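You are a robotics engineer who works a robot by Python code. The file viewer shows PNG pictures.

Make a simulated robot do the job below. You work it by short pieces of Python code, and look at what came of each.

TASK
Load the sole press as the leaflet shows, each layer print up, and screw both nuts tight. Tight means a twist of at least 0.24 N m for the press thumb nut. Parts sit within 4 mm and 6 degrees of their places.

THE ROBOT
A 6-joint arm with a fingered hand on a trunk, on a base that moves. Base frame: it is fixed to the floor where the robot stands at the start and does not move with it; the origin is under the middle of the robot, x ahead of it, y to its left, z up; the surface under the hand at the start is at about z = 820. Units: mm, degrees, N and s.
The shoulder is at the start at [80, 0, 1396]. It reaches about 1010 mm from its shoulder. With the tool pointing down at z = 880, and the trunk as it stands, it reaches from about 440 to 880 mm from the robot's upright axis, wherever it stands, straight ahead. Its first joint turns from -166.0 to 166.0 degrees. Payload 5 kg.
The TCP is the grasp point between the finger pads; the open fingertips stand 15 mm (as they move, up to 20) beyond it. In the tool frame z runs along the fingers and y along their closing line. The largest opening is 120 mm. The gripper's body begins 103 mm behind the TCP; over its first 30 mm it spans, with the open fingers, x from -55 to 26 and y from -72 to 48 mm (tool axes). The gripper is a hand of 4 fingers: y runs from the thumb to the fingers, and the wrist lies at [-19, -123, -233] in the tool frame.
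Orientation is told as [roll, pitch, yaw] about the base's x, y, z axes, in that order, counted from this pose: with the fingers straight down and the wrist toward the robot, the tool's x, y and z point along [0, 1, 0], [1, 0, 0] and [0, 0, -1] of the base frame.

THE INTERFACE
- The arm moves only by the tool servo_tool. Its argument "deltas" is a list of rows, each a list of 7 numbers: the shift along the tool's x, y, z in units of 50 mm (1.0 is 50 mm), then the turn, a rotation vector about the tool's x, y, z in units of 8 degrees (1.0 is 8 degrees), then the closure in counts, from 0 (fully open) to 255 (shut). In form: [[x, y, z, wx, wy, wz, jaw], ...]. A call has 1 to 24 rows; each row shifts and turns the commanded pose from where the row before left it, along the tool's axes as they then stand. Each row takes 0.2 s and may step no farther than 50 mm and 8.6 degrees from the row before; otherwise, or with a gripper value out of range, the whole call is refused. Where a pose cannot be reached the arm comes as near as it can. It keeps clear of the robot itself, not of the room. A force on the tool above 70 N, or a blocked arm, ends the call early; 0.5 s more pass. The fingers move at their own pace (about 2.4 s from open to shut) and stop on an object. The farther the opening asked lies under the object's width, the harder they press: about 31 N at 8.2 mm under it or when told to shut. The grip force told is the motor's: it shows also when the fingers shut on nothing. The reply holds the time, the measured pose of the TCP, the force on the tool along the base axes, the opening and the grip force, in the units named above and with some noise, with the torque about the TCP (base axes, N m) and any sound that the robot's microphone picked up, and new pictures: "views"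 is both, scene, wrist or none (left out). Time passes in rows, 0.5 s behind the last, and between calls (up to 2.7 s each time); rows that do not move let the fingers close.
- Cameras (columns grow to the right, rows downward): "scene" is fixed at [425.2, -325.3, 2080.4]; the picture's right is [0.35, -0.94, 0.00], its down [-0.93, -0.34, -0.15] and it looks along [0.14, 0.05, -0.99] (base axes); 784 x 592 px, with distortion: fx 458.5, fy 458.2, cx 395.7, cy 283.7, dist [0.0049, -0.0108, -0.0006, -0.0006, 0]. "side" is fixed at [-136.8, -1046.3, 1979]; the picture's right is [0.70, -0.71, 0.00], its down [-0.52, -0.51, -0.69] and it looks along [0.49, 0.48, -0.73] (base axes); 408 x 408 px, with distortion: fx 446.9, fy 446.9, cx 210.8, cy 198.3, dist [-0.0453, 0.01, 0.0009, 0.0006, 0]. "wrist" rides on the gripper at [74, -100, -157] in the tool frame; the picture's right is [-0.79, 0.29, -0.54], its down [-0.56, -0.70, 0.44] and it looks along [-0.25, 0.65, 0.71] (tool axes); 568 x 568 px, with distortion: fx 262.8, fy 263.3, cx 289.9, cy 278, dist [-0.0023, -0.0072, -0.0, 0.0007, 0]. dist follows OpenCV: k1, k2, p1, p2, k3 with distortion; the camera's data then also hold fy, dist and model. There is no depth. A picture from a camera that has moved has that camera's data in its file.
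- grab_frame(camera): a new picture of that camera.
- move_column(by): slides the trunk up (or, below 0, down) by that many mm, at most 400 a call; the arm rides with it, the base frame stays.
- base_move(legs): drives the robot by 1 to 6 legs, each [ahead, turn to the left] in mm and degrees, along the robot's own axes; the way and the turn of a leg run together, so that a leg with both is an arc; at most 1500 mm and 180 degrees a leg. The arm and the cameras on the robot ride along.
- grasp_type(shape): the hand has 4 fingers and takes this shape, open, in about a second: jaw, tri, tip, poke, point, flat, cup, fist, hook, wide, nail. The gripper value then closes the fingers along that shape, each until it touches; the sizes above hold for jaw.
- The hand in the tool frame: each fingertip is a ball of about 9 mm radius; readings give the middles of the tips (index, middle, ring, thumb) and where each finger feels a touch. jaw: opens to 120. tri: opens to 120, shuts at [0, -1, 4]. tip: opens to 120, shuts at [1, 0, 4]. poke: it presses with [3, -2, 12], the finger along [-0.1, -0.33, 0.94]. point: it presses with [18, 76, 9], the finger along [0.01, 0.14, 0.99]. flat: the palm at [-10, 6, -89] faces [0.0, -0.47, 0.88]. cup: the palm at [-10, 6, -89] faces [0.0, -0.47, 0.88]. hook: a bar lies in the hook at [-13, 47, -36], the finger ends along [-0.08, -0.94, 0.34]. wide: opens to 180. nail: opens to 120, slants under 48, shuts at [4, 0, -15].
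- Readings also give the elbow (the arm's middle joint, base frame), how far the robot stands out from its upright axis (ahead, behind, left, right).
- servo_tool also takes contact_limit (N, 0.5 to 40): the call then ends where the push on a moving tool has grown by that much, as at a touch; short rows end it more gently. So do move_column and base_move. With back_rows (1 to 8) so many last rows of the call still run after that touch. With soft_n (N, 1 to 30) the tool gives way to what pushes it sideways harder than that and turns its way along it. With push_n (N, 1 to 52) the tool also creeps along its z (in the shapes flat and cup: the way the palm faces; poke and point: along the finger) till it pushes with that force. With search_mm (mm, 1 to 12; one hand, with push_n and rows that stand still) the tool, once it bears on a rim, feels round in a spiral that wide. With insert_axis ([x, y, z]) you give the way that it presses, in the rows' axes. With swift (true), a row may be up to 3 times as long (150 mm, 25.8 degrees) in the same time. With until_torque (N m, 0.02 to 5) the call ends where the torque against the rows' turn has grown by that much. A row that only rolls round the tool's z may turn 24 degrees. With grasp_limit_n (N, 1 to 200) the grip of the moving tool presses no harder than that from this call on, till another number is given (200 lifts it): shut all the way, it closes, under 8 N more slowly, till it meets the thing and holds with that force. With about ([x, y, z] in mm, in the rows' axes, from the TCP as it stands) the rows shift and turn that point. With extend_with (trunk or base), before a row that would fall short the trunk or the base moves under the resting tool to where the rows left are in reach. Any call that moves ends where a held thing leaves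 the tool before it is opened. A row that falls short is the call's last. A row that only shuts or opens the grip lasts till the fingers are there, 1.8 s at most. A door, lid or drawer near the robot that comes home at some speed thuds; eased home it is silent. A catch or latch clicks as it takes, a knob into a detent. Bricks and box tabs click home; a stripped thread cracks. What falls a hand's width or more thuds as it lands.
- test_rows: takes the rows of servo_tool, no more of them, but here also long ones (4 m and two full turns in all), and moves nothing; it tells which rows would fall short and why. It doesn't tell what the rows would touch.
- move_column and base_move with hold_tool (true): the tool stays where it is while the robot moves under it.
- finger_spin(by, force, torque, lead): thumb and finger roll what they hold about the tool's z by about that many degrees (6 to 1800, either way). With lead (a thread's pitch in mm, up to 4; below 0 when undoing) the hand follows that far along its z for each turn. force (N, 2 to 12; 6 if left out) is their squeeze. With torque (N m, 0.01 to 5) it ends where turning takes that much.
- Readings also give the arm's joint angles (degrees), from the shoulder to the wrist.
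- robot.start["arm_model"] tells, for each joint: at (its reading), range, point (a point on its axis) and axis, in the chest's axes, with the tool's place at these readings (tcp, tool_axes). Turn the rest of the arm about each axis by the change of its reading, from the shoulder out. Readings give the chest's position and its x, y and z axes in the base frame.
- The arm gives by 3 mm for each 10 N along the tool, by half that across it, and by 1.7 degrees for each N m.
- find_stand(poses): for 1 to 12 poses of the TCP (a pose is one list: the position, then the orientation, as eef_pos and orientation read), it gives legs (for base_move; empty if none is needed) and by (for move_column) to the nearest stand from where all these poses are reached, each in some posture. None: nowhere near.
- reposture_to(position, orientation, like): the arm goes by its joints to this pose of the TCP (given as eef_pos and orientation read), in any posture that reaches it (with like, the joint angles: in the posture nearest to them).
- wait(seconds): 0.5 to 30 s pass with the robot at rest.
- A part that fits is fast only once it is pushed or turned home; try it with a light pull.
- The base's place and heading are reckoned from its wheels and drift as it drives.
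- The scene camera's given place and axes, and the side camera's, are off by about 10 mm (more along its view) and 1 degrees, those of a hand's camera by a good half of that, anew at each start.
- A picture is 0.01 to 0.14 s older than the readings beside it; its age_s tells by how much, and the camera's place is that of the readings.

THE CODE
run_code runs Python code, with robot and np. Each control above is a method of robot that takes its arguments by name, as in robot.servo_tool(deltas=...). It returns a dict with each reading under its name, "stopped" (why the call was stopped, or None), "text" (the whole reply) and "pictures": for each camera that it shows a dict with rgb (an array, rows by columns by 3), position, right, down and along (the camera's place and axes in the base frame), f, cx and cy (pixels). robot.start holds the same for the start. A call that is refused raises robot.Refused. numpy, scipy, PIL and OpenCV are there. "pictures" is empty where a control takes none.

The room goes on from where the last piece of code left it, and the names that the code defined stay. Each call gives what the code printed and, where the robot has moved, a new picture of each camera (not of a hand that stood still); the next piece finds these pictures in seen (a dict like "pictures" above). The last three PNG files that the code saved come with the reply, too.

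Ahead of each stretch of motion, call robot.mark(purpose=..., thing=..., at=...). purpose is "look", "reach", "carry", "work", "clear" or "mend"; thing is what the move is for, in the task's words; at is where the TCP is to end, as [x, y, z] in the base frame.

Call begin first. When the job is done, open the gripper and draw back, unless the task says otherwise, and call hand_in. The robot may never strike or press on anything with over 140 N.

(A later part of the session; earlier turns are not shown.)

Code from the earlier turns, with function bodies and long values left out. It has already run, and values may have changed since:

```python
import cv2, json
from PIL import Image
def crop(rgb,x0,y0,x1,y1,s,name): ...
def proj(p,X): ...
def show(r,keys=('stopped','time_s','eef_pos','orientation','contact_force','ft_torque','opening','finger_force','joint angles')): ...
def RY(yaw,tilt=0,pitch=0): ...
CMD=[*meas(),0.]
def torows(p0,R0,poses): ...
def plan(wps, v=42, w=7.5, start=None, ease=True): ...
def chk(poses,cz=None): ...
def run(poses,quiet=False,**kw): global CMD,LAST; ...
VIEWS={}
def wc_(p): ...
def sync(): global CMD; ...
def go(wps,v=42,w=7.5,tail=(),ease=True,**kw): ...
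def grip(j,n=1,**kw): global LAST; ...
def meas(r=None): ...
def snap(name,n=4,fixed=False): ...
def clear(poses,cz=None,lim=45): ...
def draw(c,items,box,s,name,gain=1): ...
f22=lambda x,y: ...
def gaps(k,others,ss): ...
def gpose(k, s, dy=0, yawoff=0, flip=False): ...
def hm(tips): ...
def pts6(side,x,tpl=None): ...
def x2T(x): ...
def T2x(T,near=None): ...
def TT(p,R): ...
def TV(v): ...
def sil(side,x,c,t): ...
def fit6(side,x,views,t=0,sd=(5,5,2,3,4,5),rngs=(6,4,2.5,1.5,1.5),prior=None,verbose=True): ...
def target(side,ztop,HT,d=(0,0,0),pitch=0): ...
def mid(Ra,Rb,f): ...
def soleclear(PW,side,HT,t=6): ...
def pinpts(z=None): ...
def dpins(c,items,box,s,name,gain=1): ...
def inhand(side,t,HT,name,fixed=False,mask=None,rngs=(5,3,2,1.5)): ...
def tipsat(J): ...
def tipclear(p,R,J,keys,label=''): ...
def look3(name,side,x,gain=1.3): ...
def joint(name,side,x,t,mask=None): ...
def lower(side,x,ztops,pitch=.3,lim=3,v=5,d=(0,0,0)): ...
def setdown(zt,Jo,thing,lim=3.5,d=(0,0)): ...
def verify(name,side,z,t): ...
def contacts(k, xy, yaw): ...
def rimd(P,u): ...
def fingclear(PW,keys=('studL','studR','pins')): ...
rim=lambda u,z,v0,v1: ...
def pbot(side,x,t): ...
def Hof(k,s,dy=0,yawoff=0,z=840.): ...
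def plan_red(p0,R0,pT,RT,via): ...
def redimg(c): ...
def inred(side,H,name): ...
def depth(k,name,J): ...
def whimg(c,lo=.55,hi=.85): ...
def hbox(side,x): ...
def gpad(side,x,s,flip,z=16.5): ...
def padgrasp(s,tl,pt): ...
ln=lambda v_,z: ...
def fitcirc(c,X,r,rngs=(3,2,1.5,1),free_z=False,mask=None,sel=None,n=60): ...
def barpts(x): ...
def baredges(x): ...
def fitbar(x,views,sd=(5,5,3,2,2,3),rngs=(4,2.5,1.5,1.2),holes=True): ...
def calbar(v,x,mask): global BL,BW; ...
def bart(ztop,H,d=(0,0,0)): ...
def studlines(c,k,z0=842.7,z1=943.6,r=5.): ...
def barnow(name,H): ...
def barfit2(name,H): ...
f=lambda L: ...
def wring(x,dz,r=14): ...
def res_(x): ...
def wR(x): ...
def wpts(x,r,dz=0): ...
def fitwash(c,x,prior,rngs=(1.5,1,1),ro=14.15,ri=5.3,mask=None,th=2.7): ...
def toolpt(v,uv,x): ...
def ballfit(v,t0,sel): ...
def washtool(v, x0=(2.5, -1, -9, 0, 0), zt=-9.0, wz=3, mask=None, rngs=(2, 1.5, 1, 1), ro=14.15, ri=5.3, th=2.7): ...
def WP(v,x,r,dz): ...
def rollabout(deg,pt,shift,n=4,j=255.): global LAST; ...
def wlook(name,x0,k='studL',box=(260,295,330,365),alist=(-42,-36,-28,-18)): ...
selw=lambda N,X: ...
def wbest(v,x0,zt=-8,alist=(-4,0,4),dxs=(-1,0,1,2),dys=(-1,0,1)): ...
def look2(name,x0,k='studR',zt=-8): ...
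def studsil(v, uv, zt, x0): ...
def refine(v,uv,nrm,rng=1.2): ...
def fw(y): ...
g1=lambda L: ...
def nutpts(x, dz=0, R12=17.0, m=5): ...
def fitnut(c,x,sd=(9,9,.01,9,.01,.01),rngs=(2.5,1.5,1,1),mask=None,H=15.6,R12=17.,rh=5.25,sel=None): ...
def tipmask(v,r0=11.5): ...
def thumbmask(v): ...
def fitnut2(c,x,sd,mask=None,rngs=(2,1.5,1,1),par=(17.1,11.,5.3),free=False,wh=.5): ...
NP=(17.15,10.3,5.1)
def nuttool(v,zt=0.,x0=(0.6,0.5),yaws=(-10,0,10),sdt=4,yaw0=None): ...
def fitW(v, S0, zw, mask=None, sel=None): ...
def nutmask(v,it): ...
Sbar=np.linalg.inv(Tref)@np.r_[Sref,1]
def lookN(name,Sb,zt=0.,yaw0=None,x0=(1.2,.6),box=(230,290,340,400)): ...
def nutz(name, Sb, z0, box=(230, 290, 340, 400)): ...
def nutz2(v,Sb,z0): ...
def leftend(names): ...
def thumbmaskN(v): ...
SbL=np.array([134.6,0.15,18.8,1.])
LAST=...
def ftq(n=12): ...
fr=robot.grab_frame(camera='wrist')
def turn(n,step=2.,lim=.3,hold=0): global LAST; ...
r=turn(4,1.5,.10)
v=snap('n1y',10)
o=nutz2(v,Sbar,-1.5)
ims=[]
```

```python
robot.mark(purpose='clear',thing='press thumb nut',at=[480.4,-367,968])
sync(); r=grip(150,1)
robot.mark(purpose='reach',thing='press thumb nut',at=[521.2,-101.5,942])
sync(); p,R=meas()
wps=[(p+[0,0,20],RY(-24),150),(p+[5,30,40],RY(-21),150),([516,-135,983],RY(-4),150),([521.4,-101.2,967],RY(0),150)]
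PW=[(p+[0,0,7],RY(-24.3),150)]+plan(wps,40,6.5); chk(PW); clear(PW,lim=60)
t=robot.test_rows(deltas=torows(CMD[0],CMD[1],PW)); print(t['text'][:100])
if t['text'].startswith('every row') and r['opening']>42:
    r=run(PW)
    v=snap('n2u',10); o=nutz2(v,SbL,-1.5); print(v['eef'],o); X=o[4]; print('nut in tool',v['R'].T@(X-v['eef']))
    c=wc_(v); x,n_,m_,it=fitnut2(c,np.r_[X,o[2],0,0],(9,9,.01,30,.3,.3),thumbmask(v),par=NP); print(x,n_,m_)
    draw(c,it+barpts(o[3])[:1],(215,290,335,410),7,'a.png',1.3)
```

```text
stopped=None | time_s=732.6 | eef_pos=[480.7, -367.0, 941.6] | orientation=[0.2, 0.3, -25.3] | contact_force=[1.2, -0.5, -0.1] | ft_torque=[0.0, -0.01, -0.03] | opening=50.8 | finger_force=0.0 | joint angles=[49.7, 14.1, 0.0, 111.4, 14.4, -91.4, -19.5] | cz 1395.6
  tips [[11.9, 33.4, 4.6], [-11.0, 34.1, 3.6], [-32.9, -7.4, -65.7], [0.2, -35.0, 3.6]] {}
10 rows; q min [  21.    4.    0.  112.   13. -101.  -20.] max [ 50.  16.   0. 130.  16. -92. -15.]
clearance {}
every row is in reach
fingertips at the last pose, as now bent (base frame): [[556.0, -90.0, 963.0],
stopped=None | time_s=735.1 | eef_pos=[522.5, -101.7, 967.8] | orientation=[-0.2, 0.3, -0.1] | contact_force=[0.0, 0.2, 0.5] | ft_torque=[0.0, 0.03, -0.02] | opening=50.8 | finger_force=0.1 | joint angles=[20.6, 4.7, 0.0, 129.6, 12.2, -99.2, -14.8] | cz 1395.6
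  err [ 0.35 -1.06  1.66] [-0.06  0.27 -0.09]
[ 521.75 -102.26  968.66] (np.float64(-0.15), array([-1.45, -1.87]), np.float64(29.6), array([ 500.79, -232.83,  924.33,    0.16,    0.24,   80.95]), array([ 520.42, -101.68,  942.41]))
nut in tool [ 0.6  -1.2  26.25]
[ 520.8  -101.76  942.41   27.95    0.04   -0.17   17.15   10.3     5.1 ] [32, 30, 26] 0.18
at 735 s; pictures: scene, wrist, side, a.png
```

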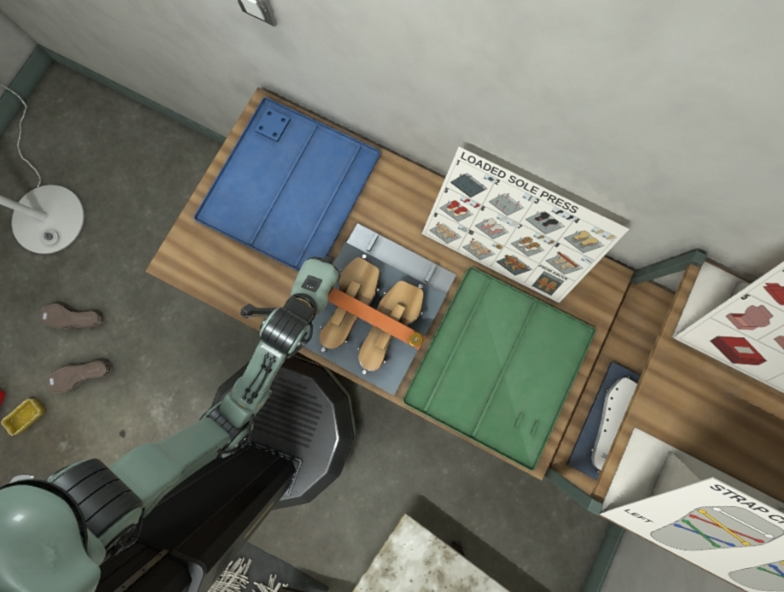

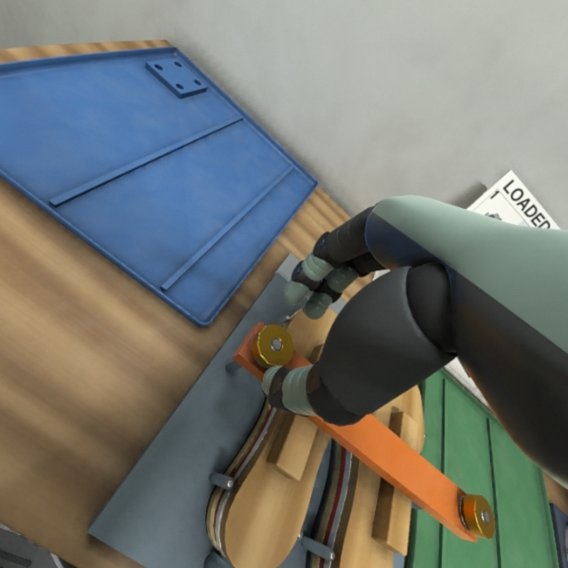

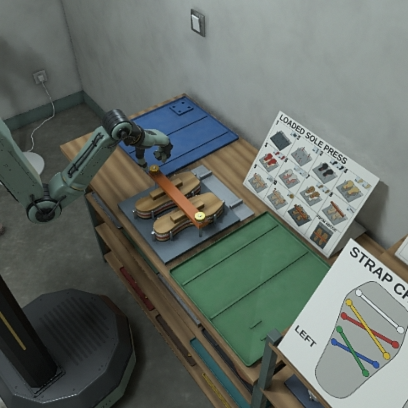

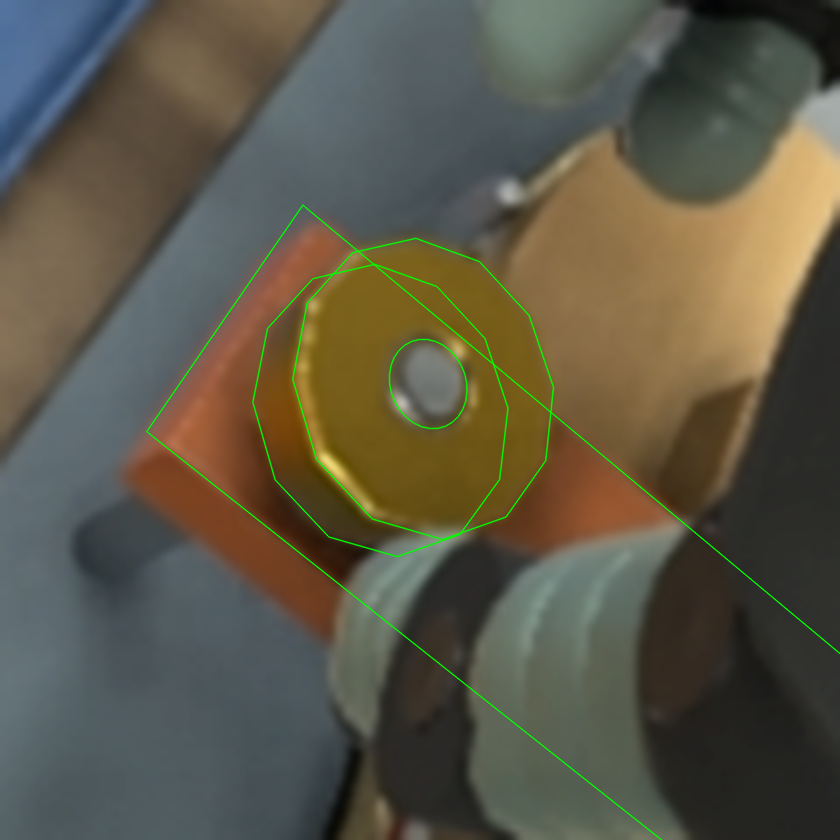

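```python
sync(); p,R=meas()
X=np.array([520.7,-101.7,942.4]); tgt=X-RY(0)@np.array([0.2,0.2,0.0]); print(tgt)
r=go([(np.r_[tgt[:2],p[2]-9],RY(0),150),(tgt,RY(0),150)],v=9,tail=(150,),contact_limit=3)
v=snap('n2v',10); xn,it,Rr=nuttool(v,zt=0.,x0=(.3,.3),yaw0=28,yaws=(-5,0,5),sdt=.3)
draw(wc_(v),it,(230,270,360,400),7,'a.png',1.3)
```

```text
[ 520.5 -101.9  942.4]
stopped=None | time_s=736.6 | eef_pos=[521.1, -100.5, 941.8] | orientation=[0.1, -0.3, -0.2] | contact_force=[-0.3, -0.5, 0.4] | ft_torque=[-0.03, -0.01, 0.03] | opening=50.8 | finger_force=0.1 | joint angles=[21.0, 1.8, 0.0, 127.3, 12.6, -93.7, -15.9] | cz 1395.6
  err [ 0.68 -0.35 -1.16] [ 0.24 -0.23 -0.03]
nut [ 522.19 -102.77  941.24   26.49   -1.2    -2.91] [35, 34, 29] 0.13 top in tool [-0.52  1.   -0.  ] axis in tool [-1.43  2.68]
at 737 s; pictures: scene, wrist, side, a.png
```

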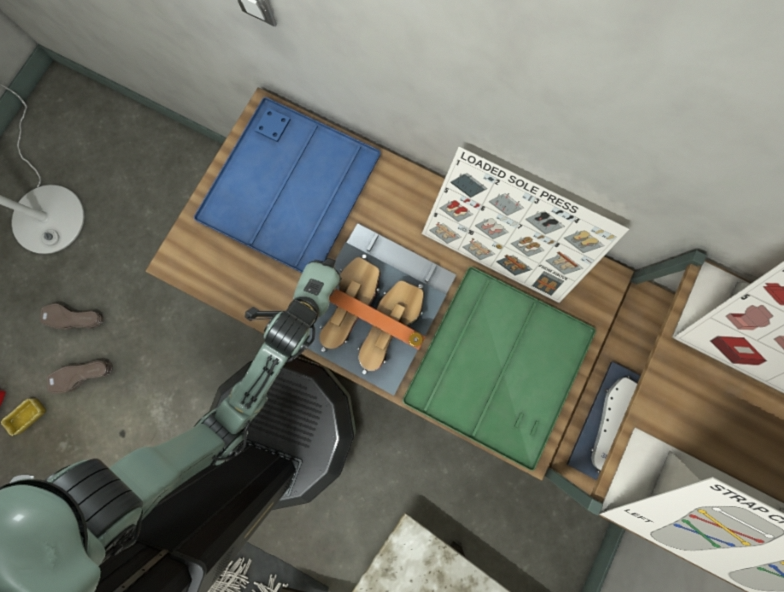

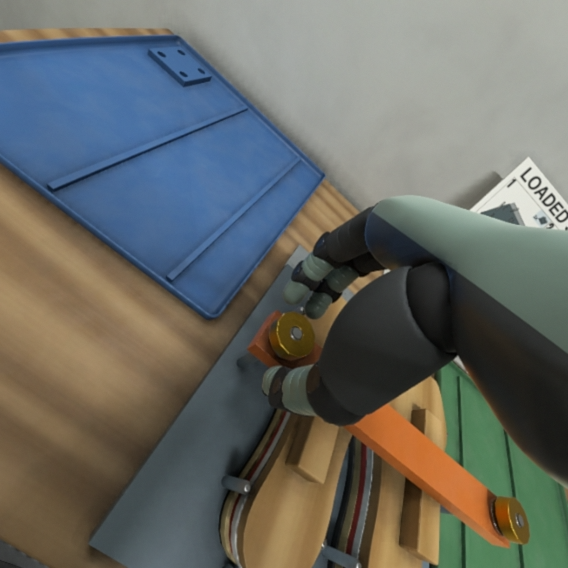

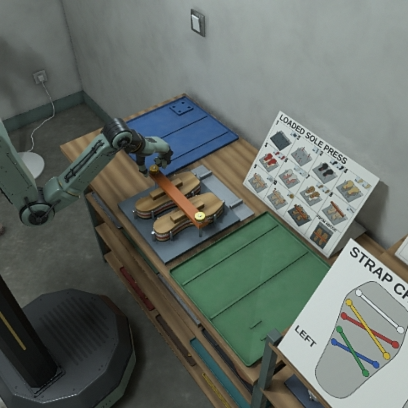

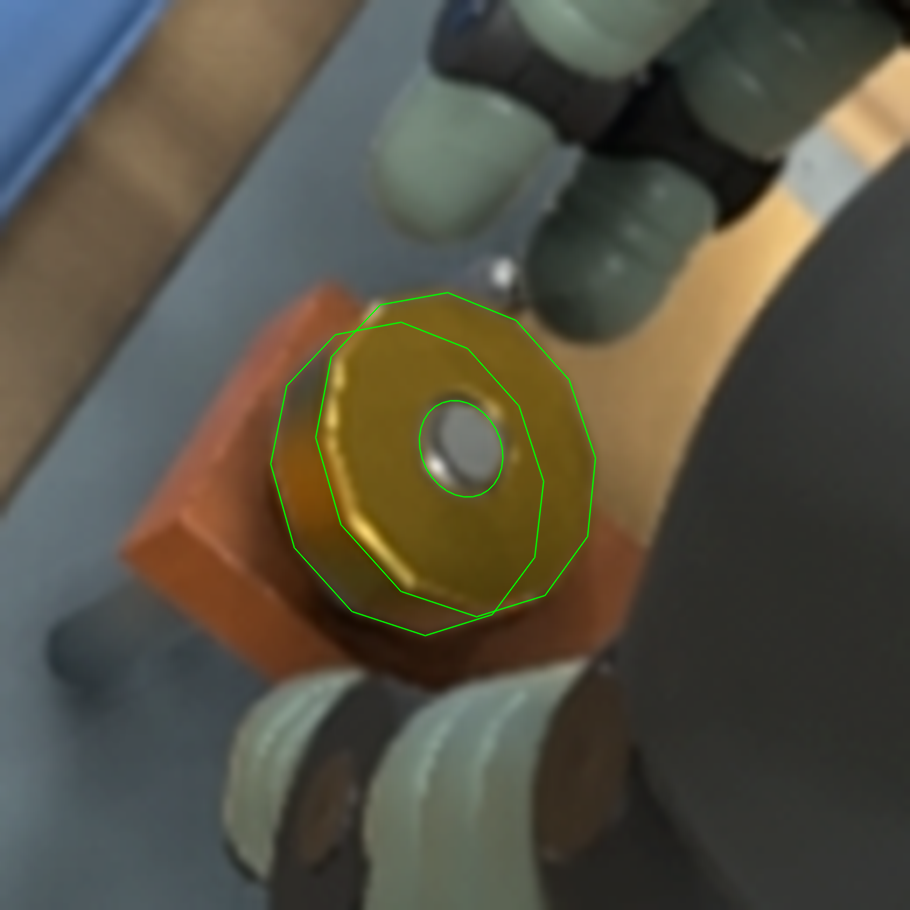

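```python
robot.mark(purpose='work',thing='press thumb nut',at=[521.1,-101.5,941.8])
sync(); r=grip(255,3,grasp_limit_n=30)
t0=r['ft_torque'][2]; snap('n2w',8)
r=turn(14,1.6,float(np.clip(.31-t0,.22,.40)))
v=snap('n2x',10)
def tops(names,z=942.2):
    ims=[]
    for nm in names:
        vv=VIEWS[nm]; c=wc_(vv); X_=vv['eef']+vv['R']@np.array([0,.5,0])
        g=np.mgrid[-22:22:440j,-22:22:440j]; P=np.stack([X_[0]-g[0].ravel(),X_[1]-g[1].ravel(),np.full(440*440,X_[2])],1)
        u=proj(c,P).astype(np.float32); ims.append(cv2.remap(np.clip(vv['rgb']*1.6,0,255).astype(np.uint8),u[:,0].reshape(440,440),u[:,1].reshape(440,440),cv2.INTER_CUBIC))
    Image.fromarray(np.hstack(ims)).save('a.png')
tops(['n2v','n2w','n2x'])
```

```text
stopped=None | time_s=738.9 | eef_pos=[520.6, -100.8, 941.6] | orientation=[0.1, -0.4, -0.2] | contact_force=[-2.1, -1.1, 0.0] | ft_torque=[-0.02, -0.05, 0.03] | opening=24.3 | finger_force=21.5 | joint angles=[21.0, 1.7, 0.0, 127.4, 12.6, -93.6, -15.9] | cz 1395.6
  tips [[12.5, 22.3, 5.4], [-11.4, 19.9, 4.9], [-33.8, -7.3, -75.1], [-0.2, -22.3, 2.9]] {'touch': [[8.3, 16.2, 4.6], [-6.7, 15.1, 4.8], None, [0.6, -15.8, 3.1]]}
stopped=stopped in row 10: the torque grew by the amount asked; the commanded pose is now the measured one | time_s=742.2 | eef_pos=[520.4, -101.5, 940.3] | orientation=[-0.1, -0.3, -13.2] | contact_force=[-1.4, -0.5, -0.3] | ft_torque=[0.01, -0.01, 0.32] | opening=23.6 | finger_force=29.8 | joint angles=[16.2, 0.2, 0.0, 129.0, 1.8, -91.9, -2.4] | cz 1395.6
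  tips [[12.5, 20.4, 4.0], [-12.2, 19.9, 3.5], [-33.1, -4.7, -78.9], [-3.2, -20.8, 2.6]] [[9.2, 13.9, 4.2], [-8.9, 13.5, 4.4], None, [-0.7, -14.9, 2.5]] {}
at 742 s; pictures: scene, wrist, side, a.png
```

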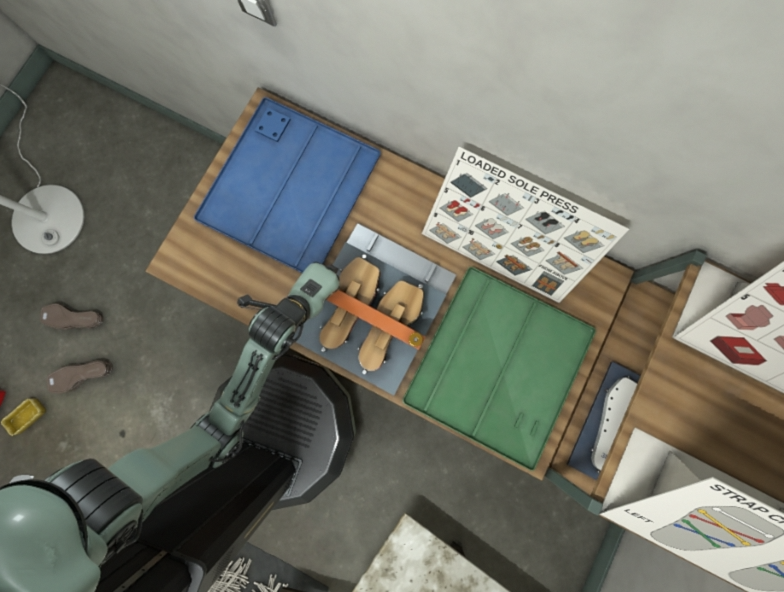

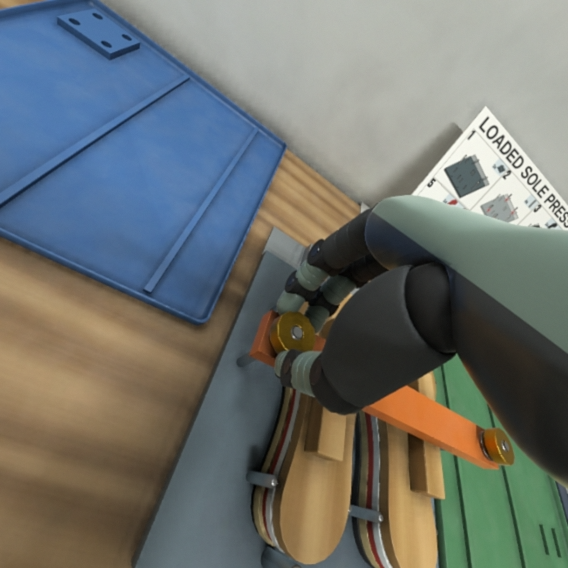

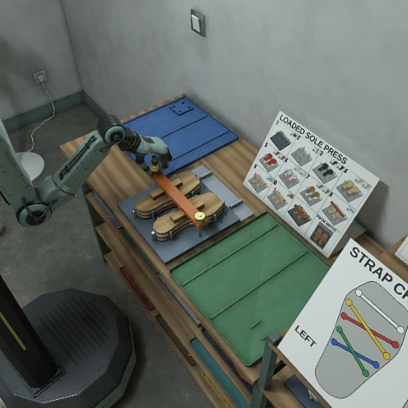

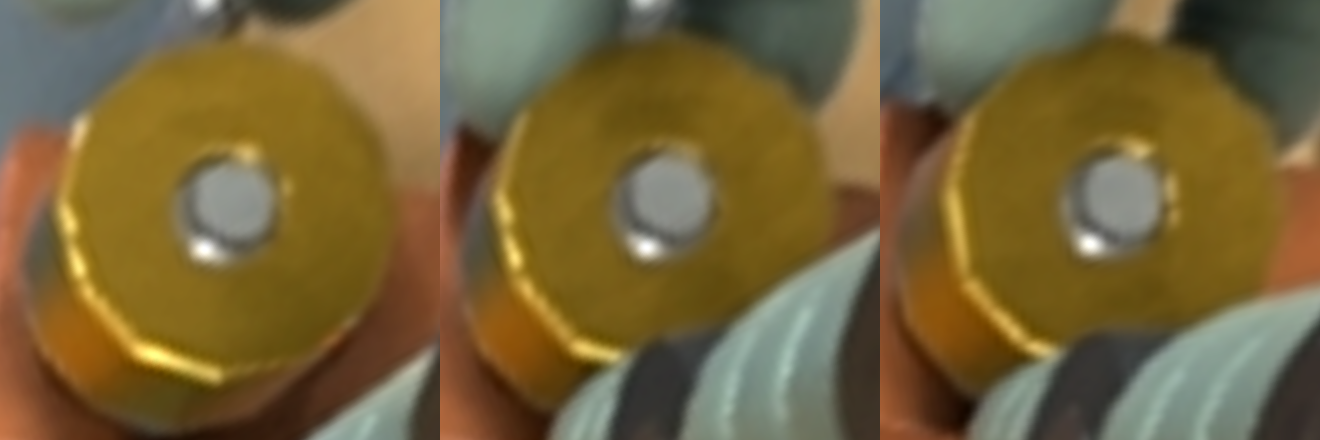

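```python
robot.mark(purpose='clear',thing='press thumb nut',at=[530,20,1060])
sync(); p,R=meas()
CMD[2]=140
wps=[(p+[0,0,25],RY(-13),140),(p+[2,15,65],RY(-11),0),([535,20,1060],RY(0),0)]
PW=[(p+[0,0,8],RY(-13.2),140)]+plan(wps,38,6.5); chk(PW); clear(PW,lim=60)
t=robot.test_rows(deltas=torows(CMD[0],CMD[1],PW)); print(t['text'][:300])
if t['text'].startswith('every row'):
    r=grip(140,1)
    if r['opening']>42:
        sync(); r=run(PW+[PW[-1]]*2)
        v=snap('fin',10,True)
        crop(VIEWS['finS']['rgb'],280,210,470,410,6,'a.png'); crop(VIEWS['finD']['rgb'],110,150,270,280,7,'b.png')
```

```text
8 rows; q min [   0.    1.    0.  130.    0. -115.   -3.] max [ 16.  14.   0. 138.   3. -94.  -0.]
clearance {}
every row is in reach
fingertips at the last pose, as now bent (base frame): [[558.0, 30.0, 1056.0], [557.0, 6.0, 1056.0], [533.0, -15.0, 1138.0], [517.0, 16.0, 1058.0]]
stopped=None | time_s=743.8 | eef_pos=[520.8, -101.4, 940.3] | orientation=[-0.2, -0.2, -13.6] | contact_force=[-0.2, 0.2, -0.4] | ft_torque=[0.02, -0.01, 0.0] | opening=53.1 | finger_force=0.1 | joint angles=[16.0, 0.2, 0.0, 128.9, 1.3, -91.9, -1.8] | cz 1395.6
  tips [[10.9, 35.9, 5.5], [-11.3, 36.2, 5.4], [-32.7, -8.3, -65.5], [-0.5, -37.6, 3.5]] {}
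stopped=None | time_s=745.9 | eef_pos=[537.4, 22.7, 1060.8] | orientation=[0.2, 0.0, -0.2] | contact_force=[-0.5, -0.3, 0.3] | ft_torque=[-0.02, 0.01, 0.0] | opening=119.0 | finger_force=0.0 | joint angles=[-0.4, 14.6, 0.0, 137.5, -0.2, -115.0, 0.5] | cz 1395.6
  err [1.87 2.72 1.23] [ 0.18 -0.12 -0.13]
at 746 s; pictures: scene, wrist, side, a.png, b.png
```

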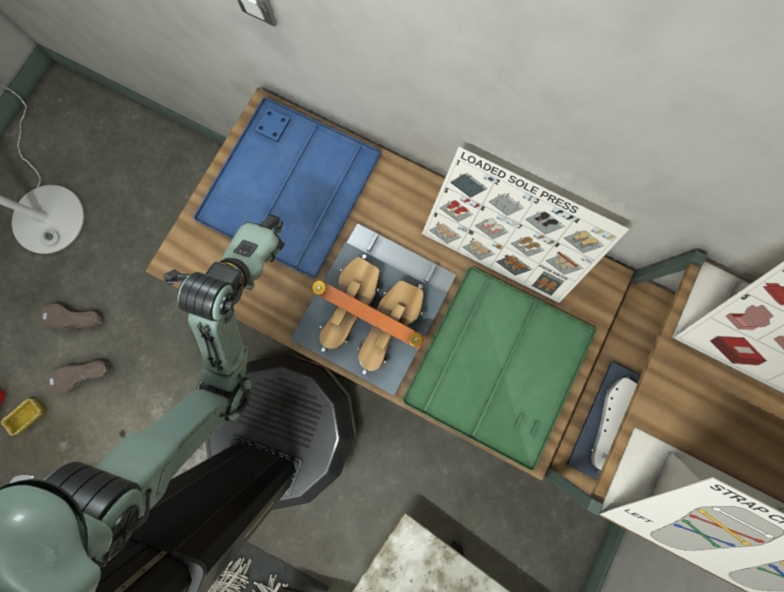

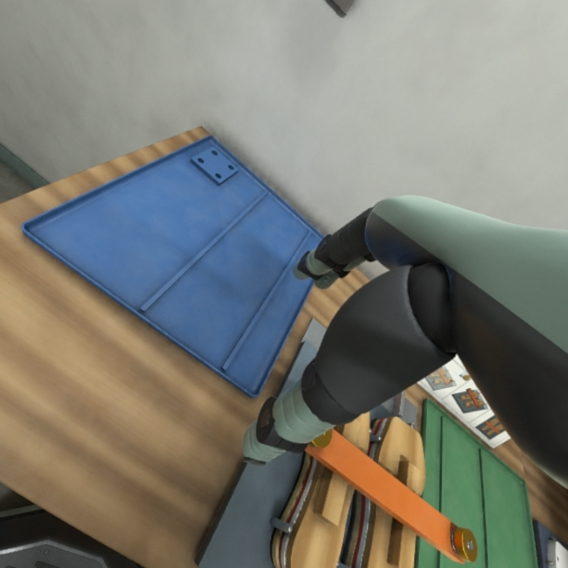

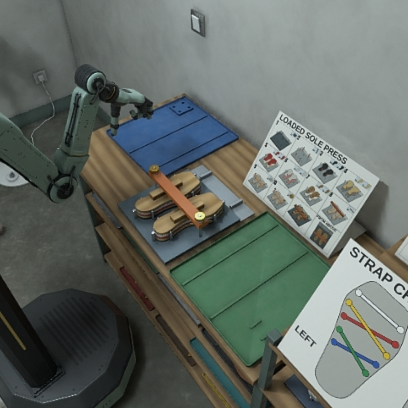

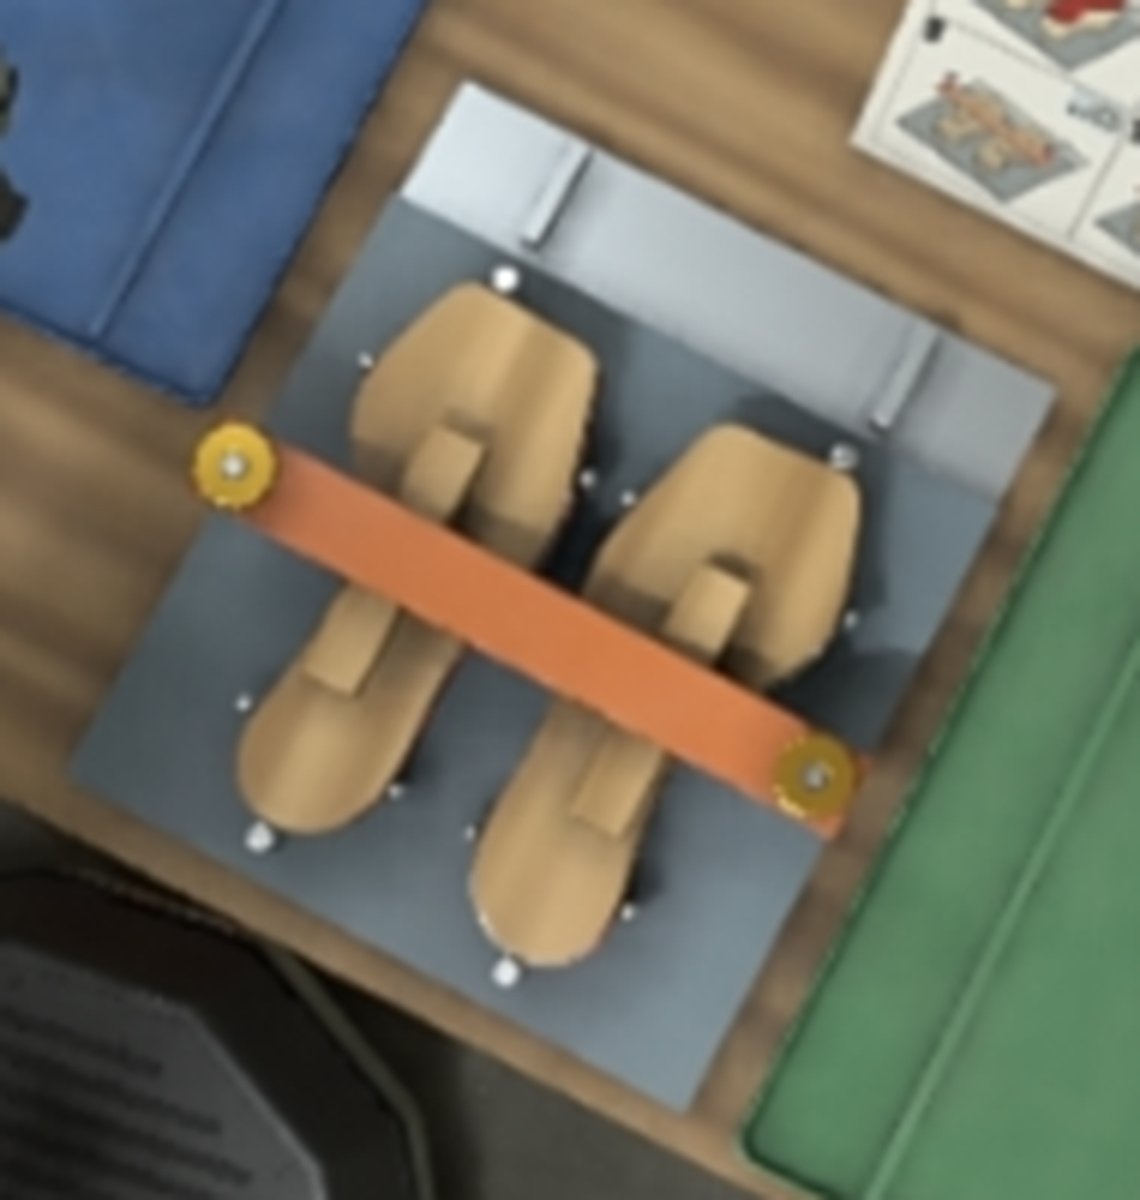

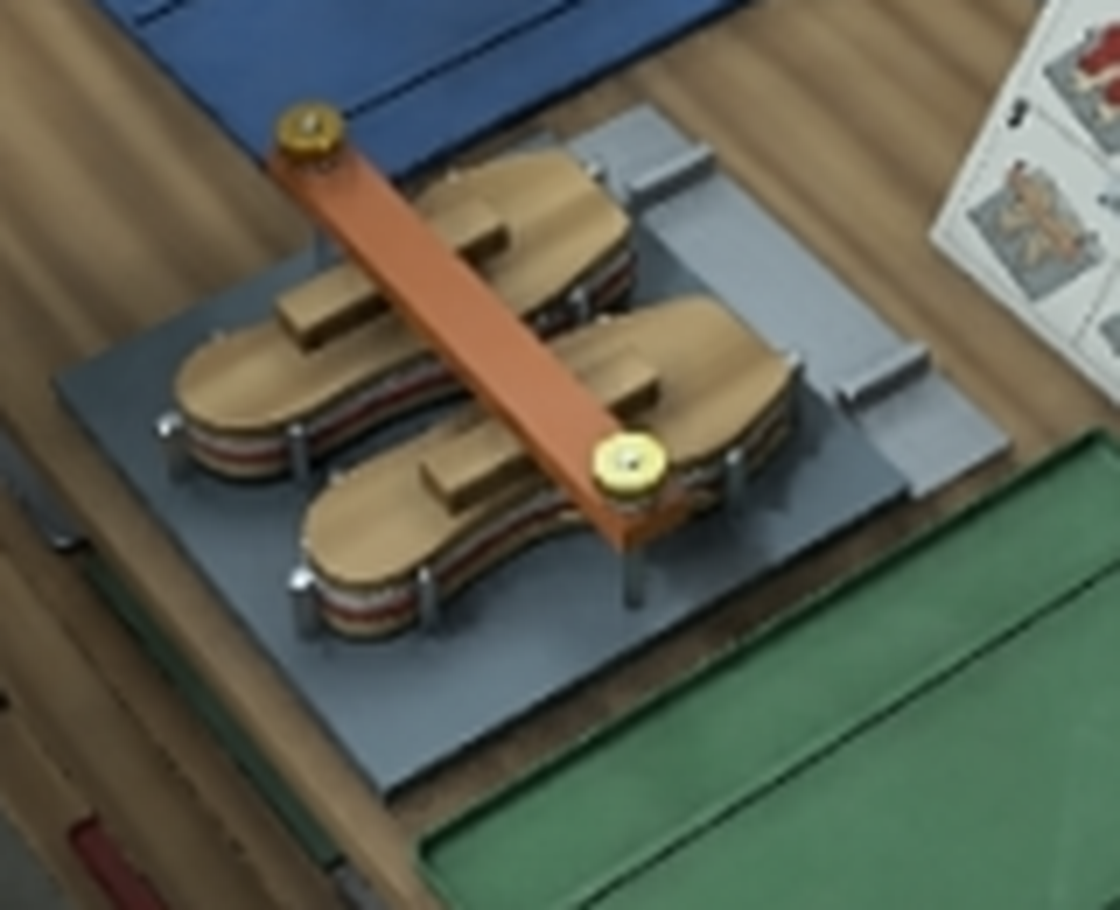

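```python
A=robot.start['pictures']['scene']['rgb'].astype(float); B=VIEWS['finS']['rgb'].astype(float)
d=np.clip(128+1.5*(B*A.mean()/B.mean()-A),0,255).astype(np.uint8)
Image.fromarray(np.hstack([A.astype(np.uint8),d])).save('a.png')
box=(280,210,470,410)
a=np.array(crop(VIEWS['w146S']['rgb'],*box,4,'x.png')); b=np.array(crop(VIEWS['finS']['rgb'],*box,4,'x.png'))
Image.fromarray(np.hstack([a,b,np.clip(128+2*(b.astype(float)-a),0,255).astype(np.uint8)])).save('b.png')
import os; os.remove('x.png')
```

```text
at 746 s; pictures: a.png
```

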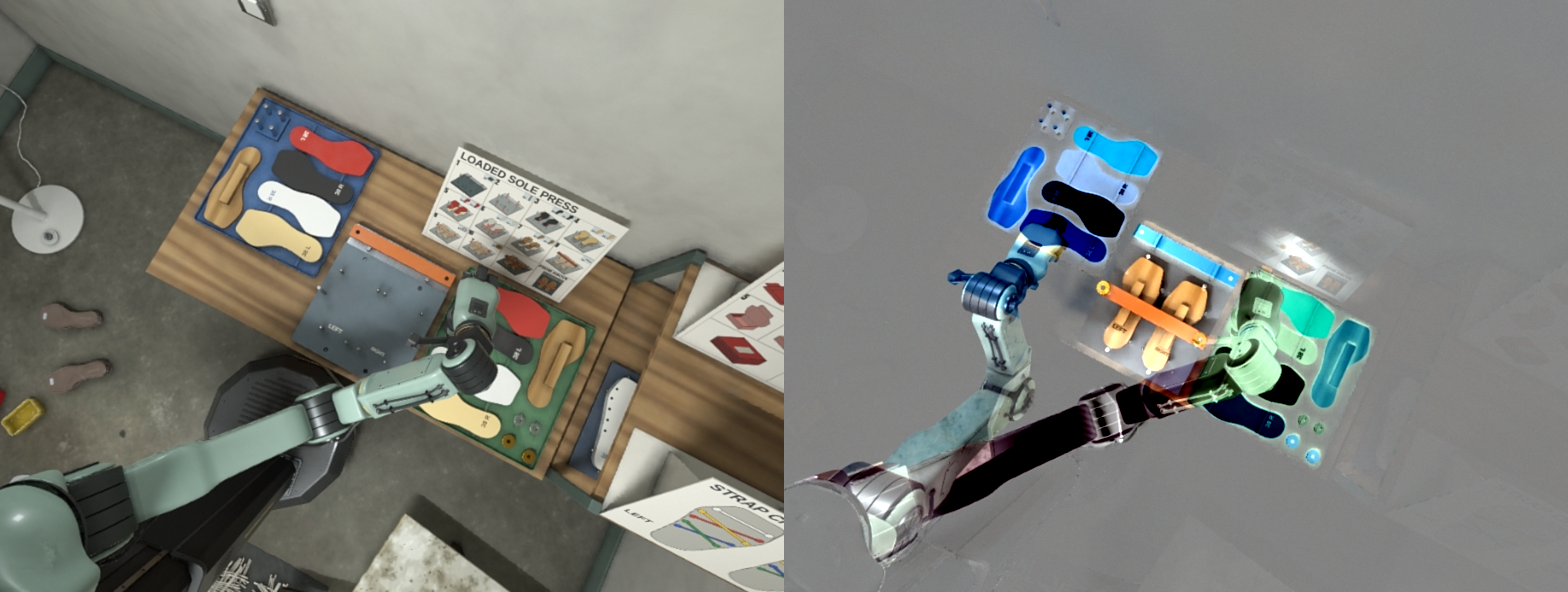

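```python
Image.fromarray(np.hstack([a,b,np.clip(128+2*(b.astype(float)-a),0,255).astype(np.uint8)])).resize((1900,667)).save('cmp.png')
```

```text
at 746 s; pictures: cmp.png
```

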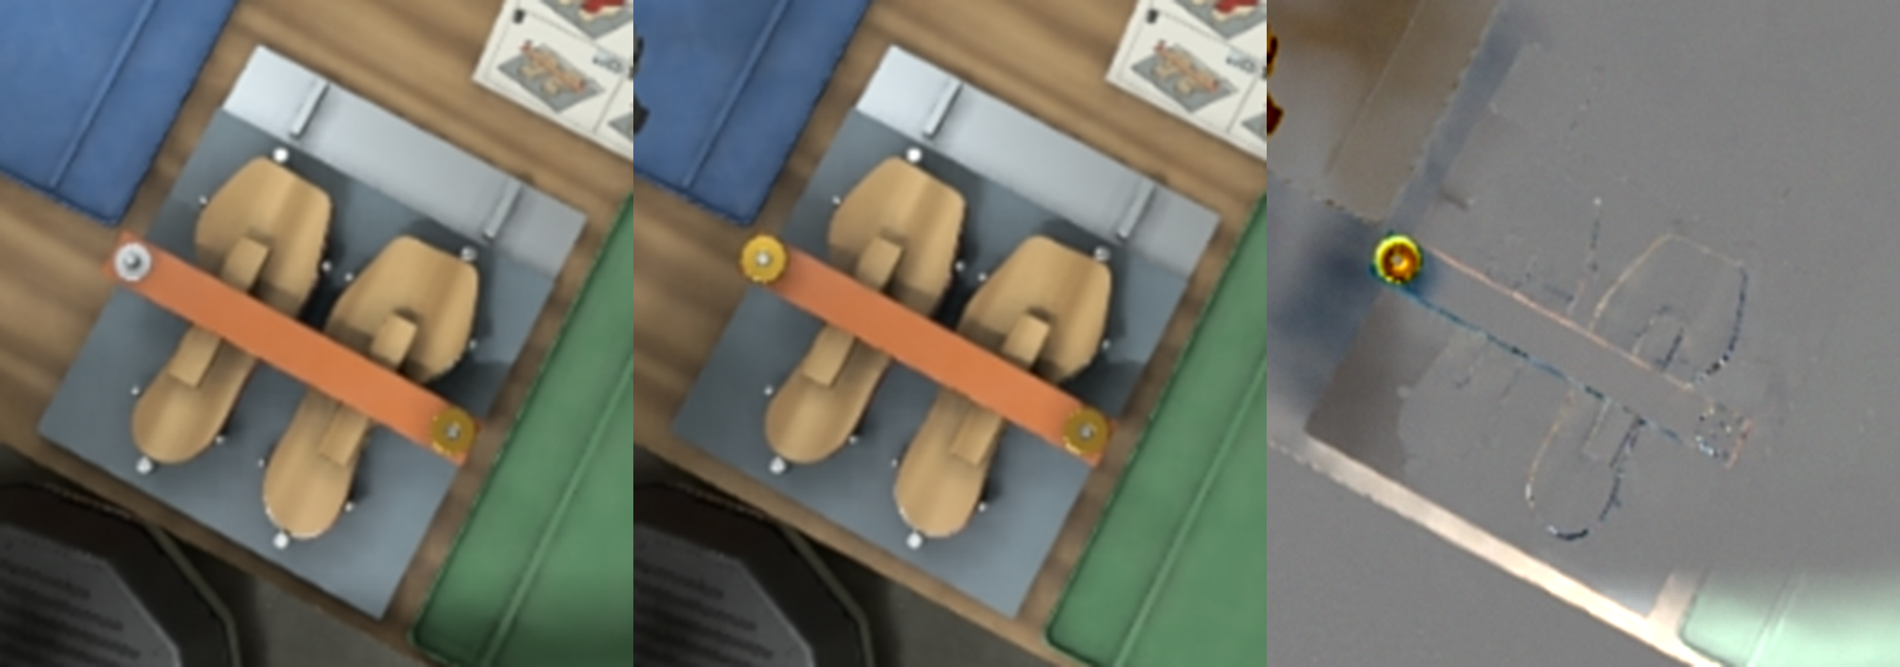

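Request:
hand_in()

```text
Handed in.
```

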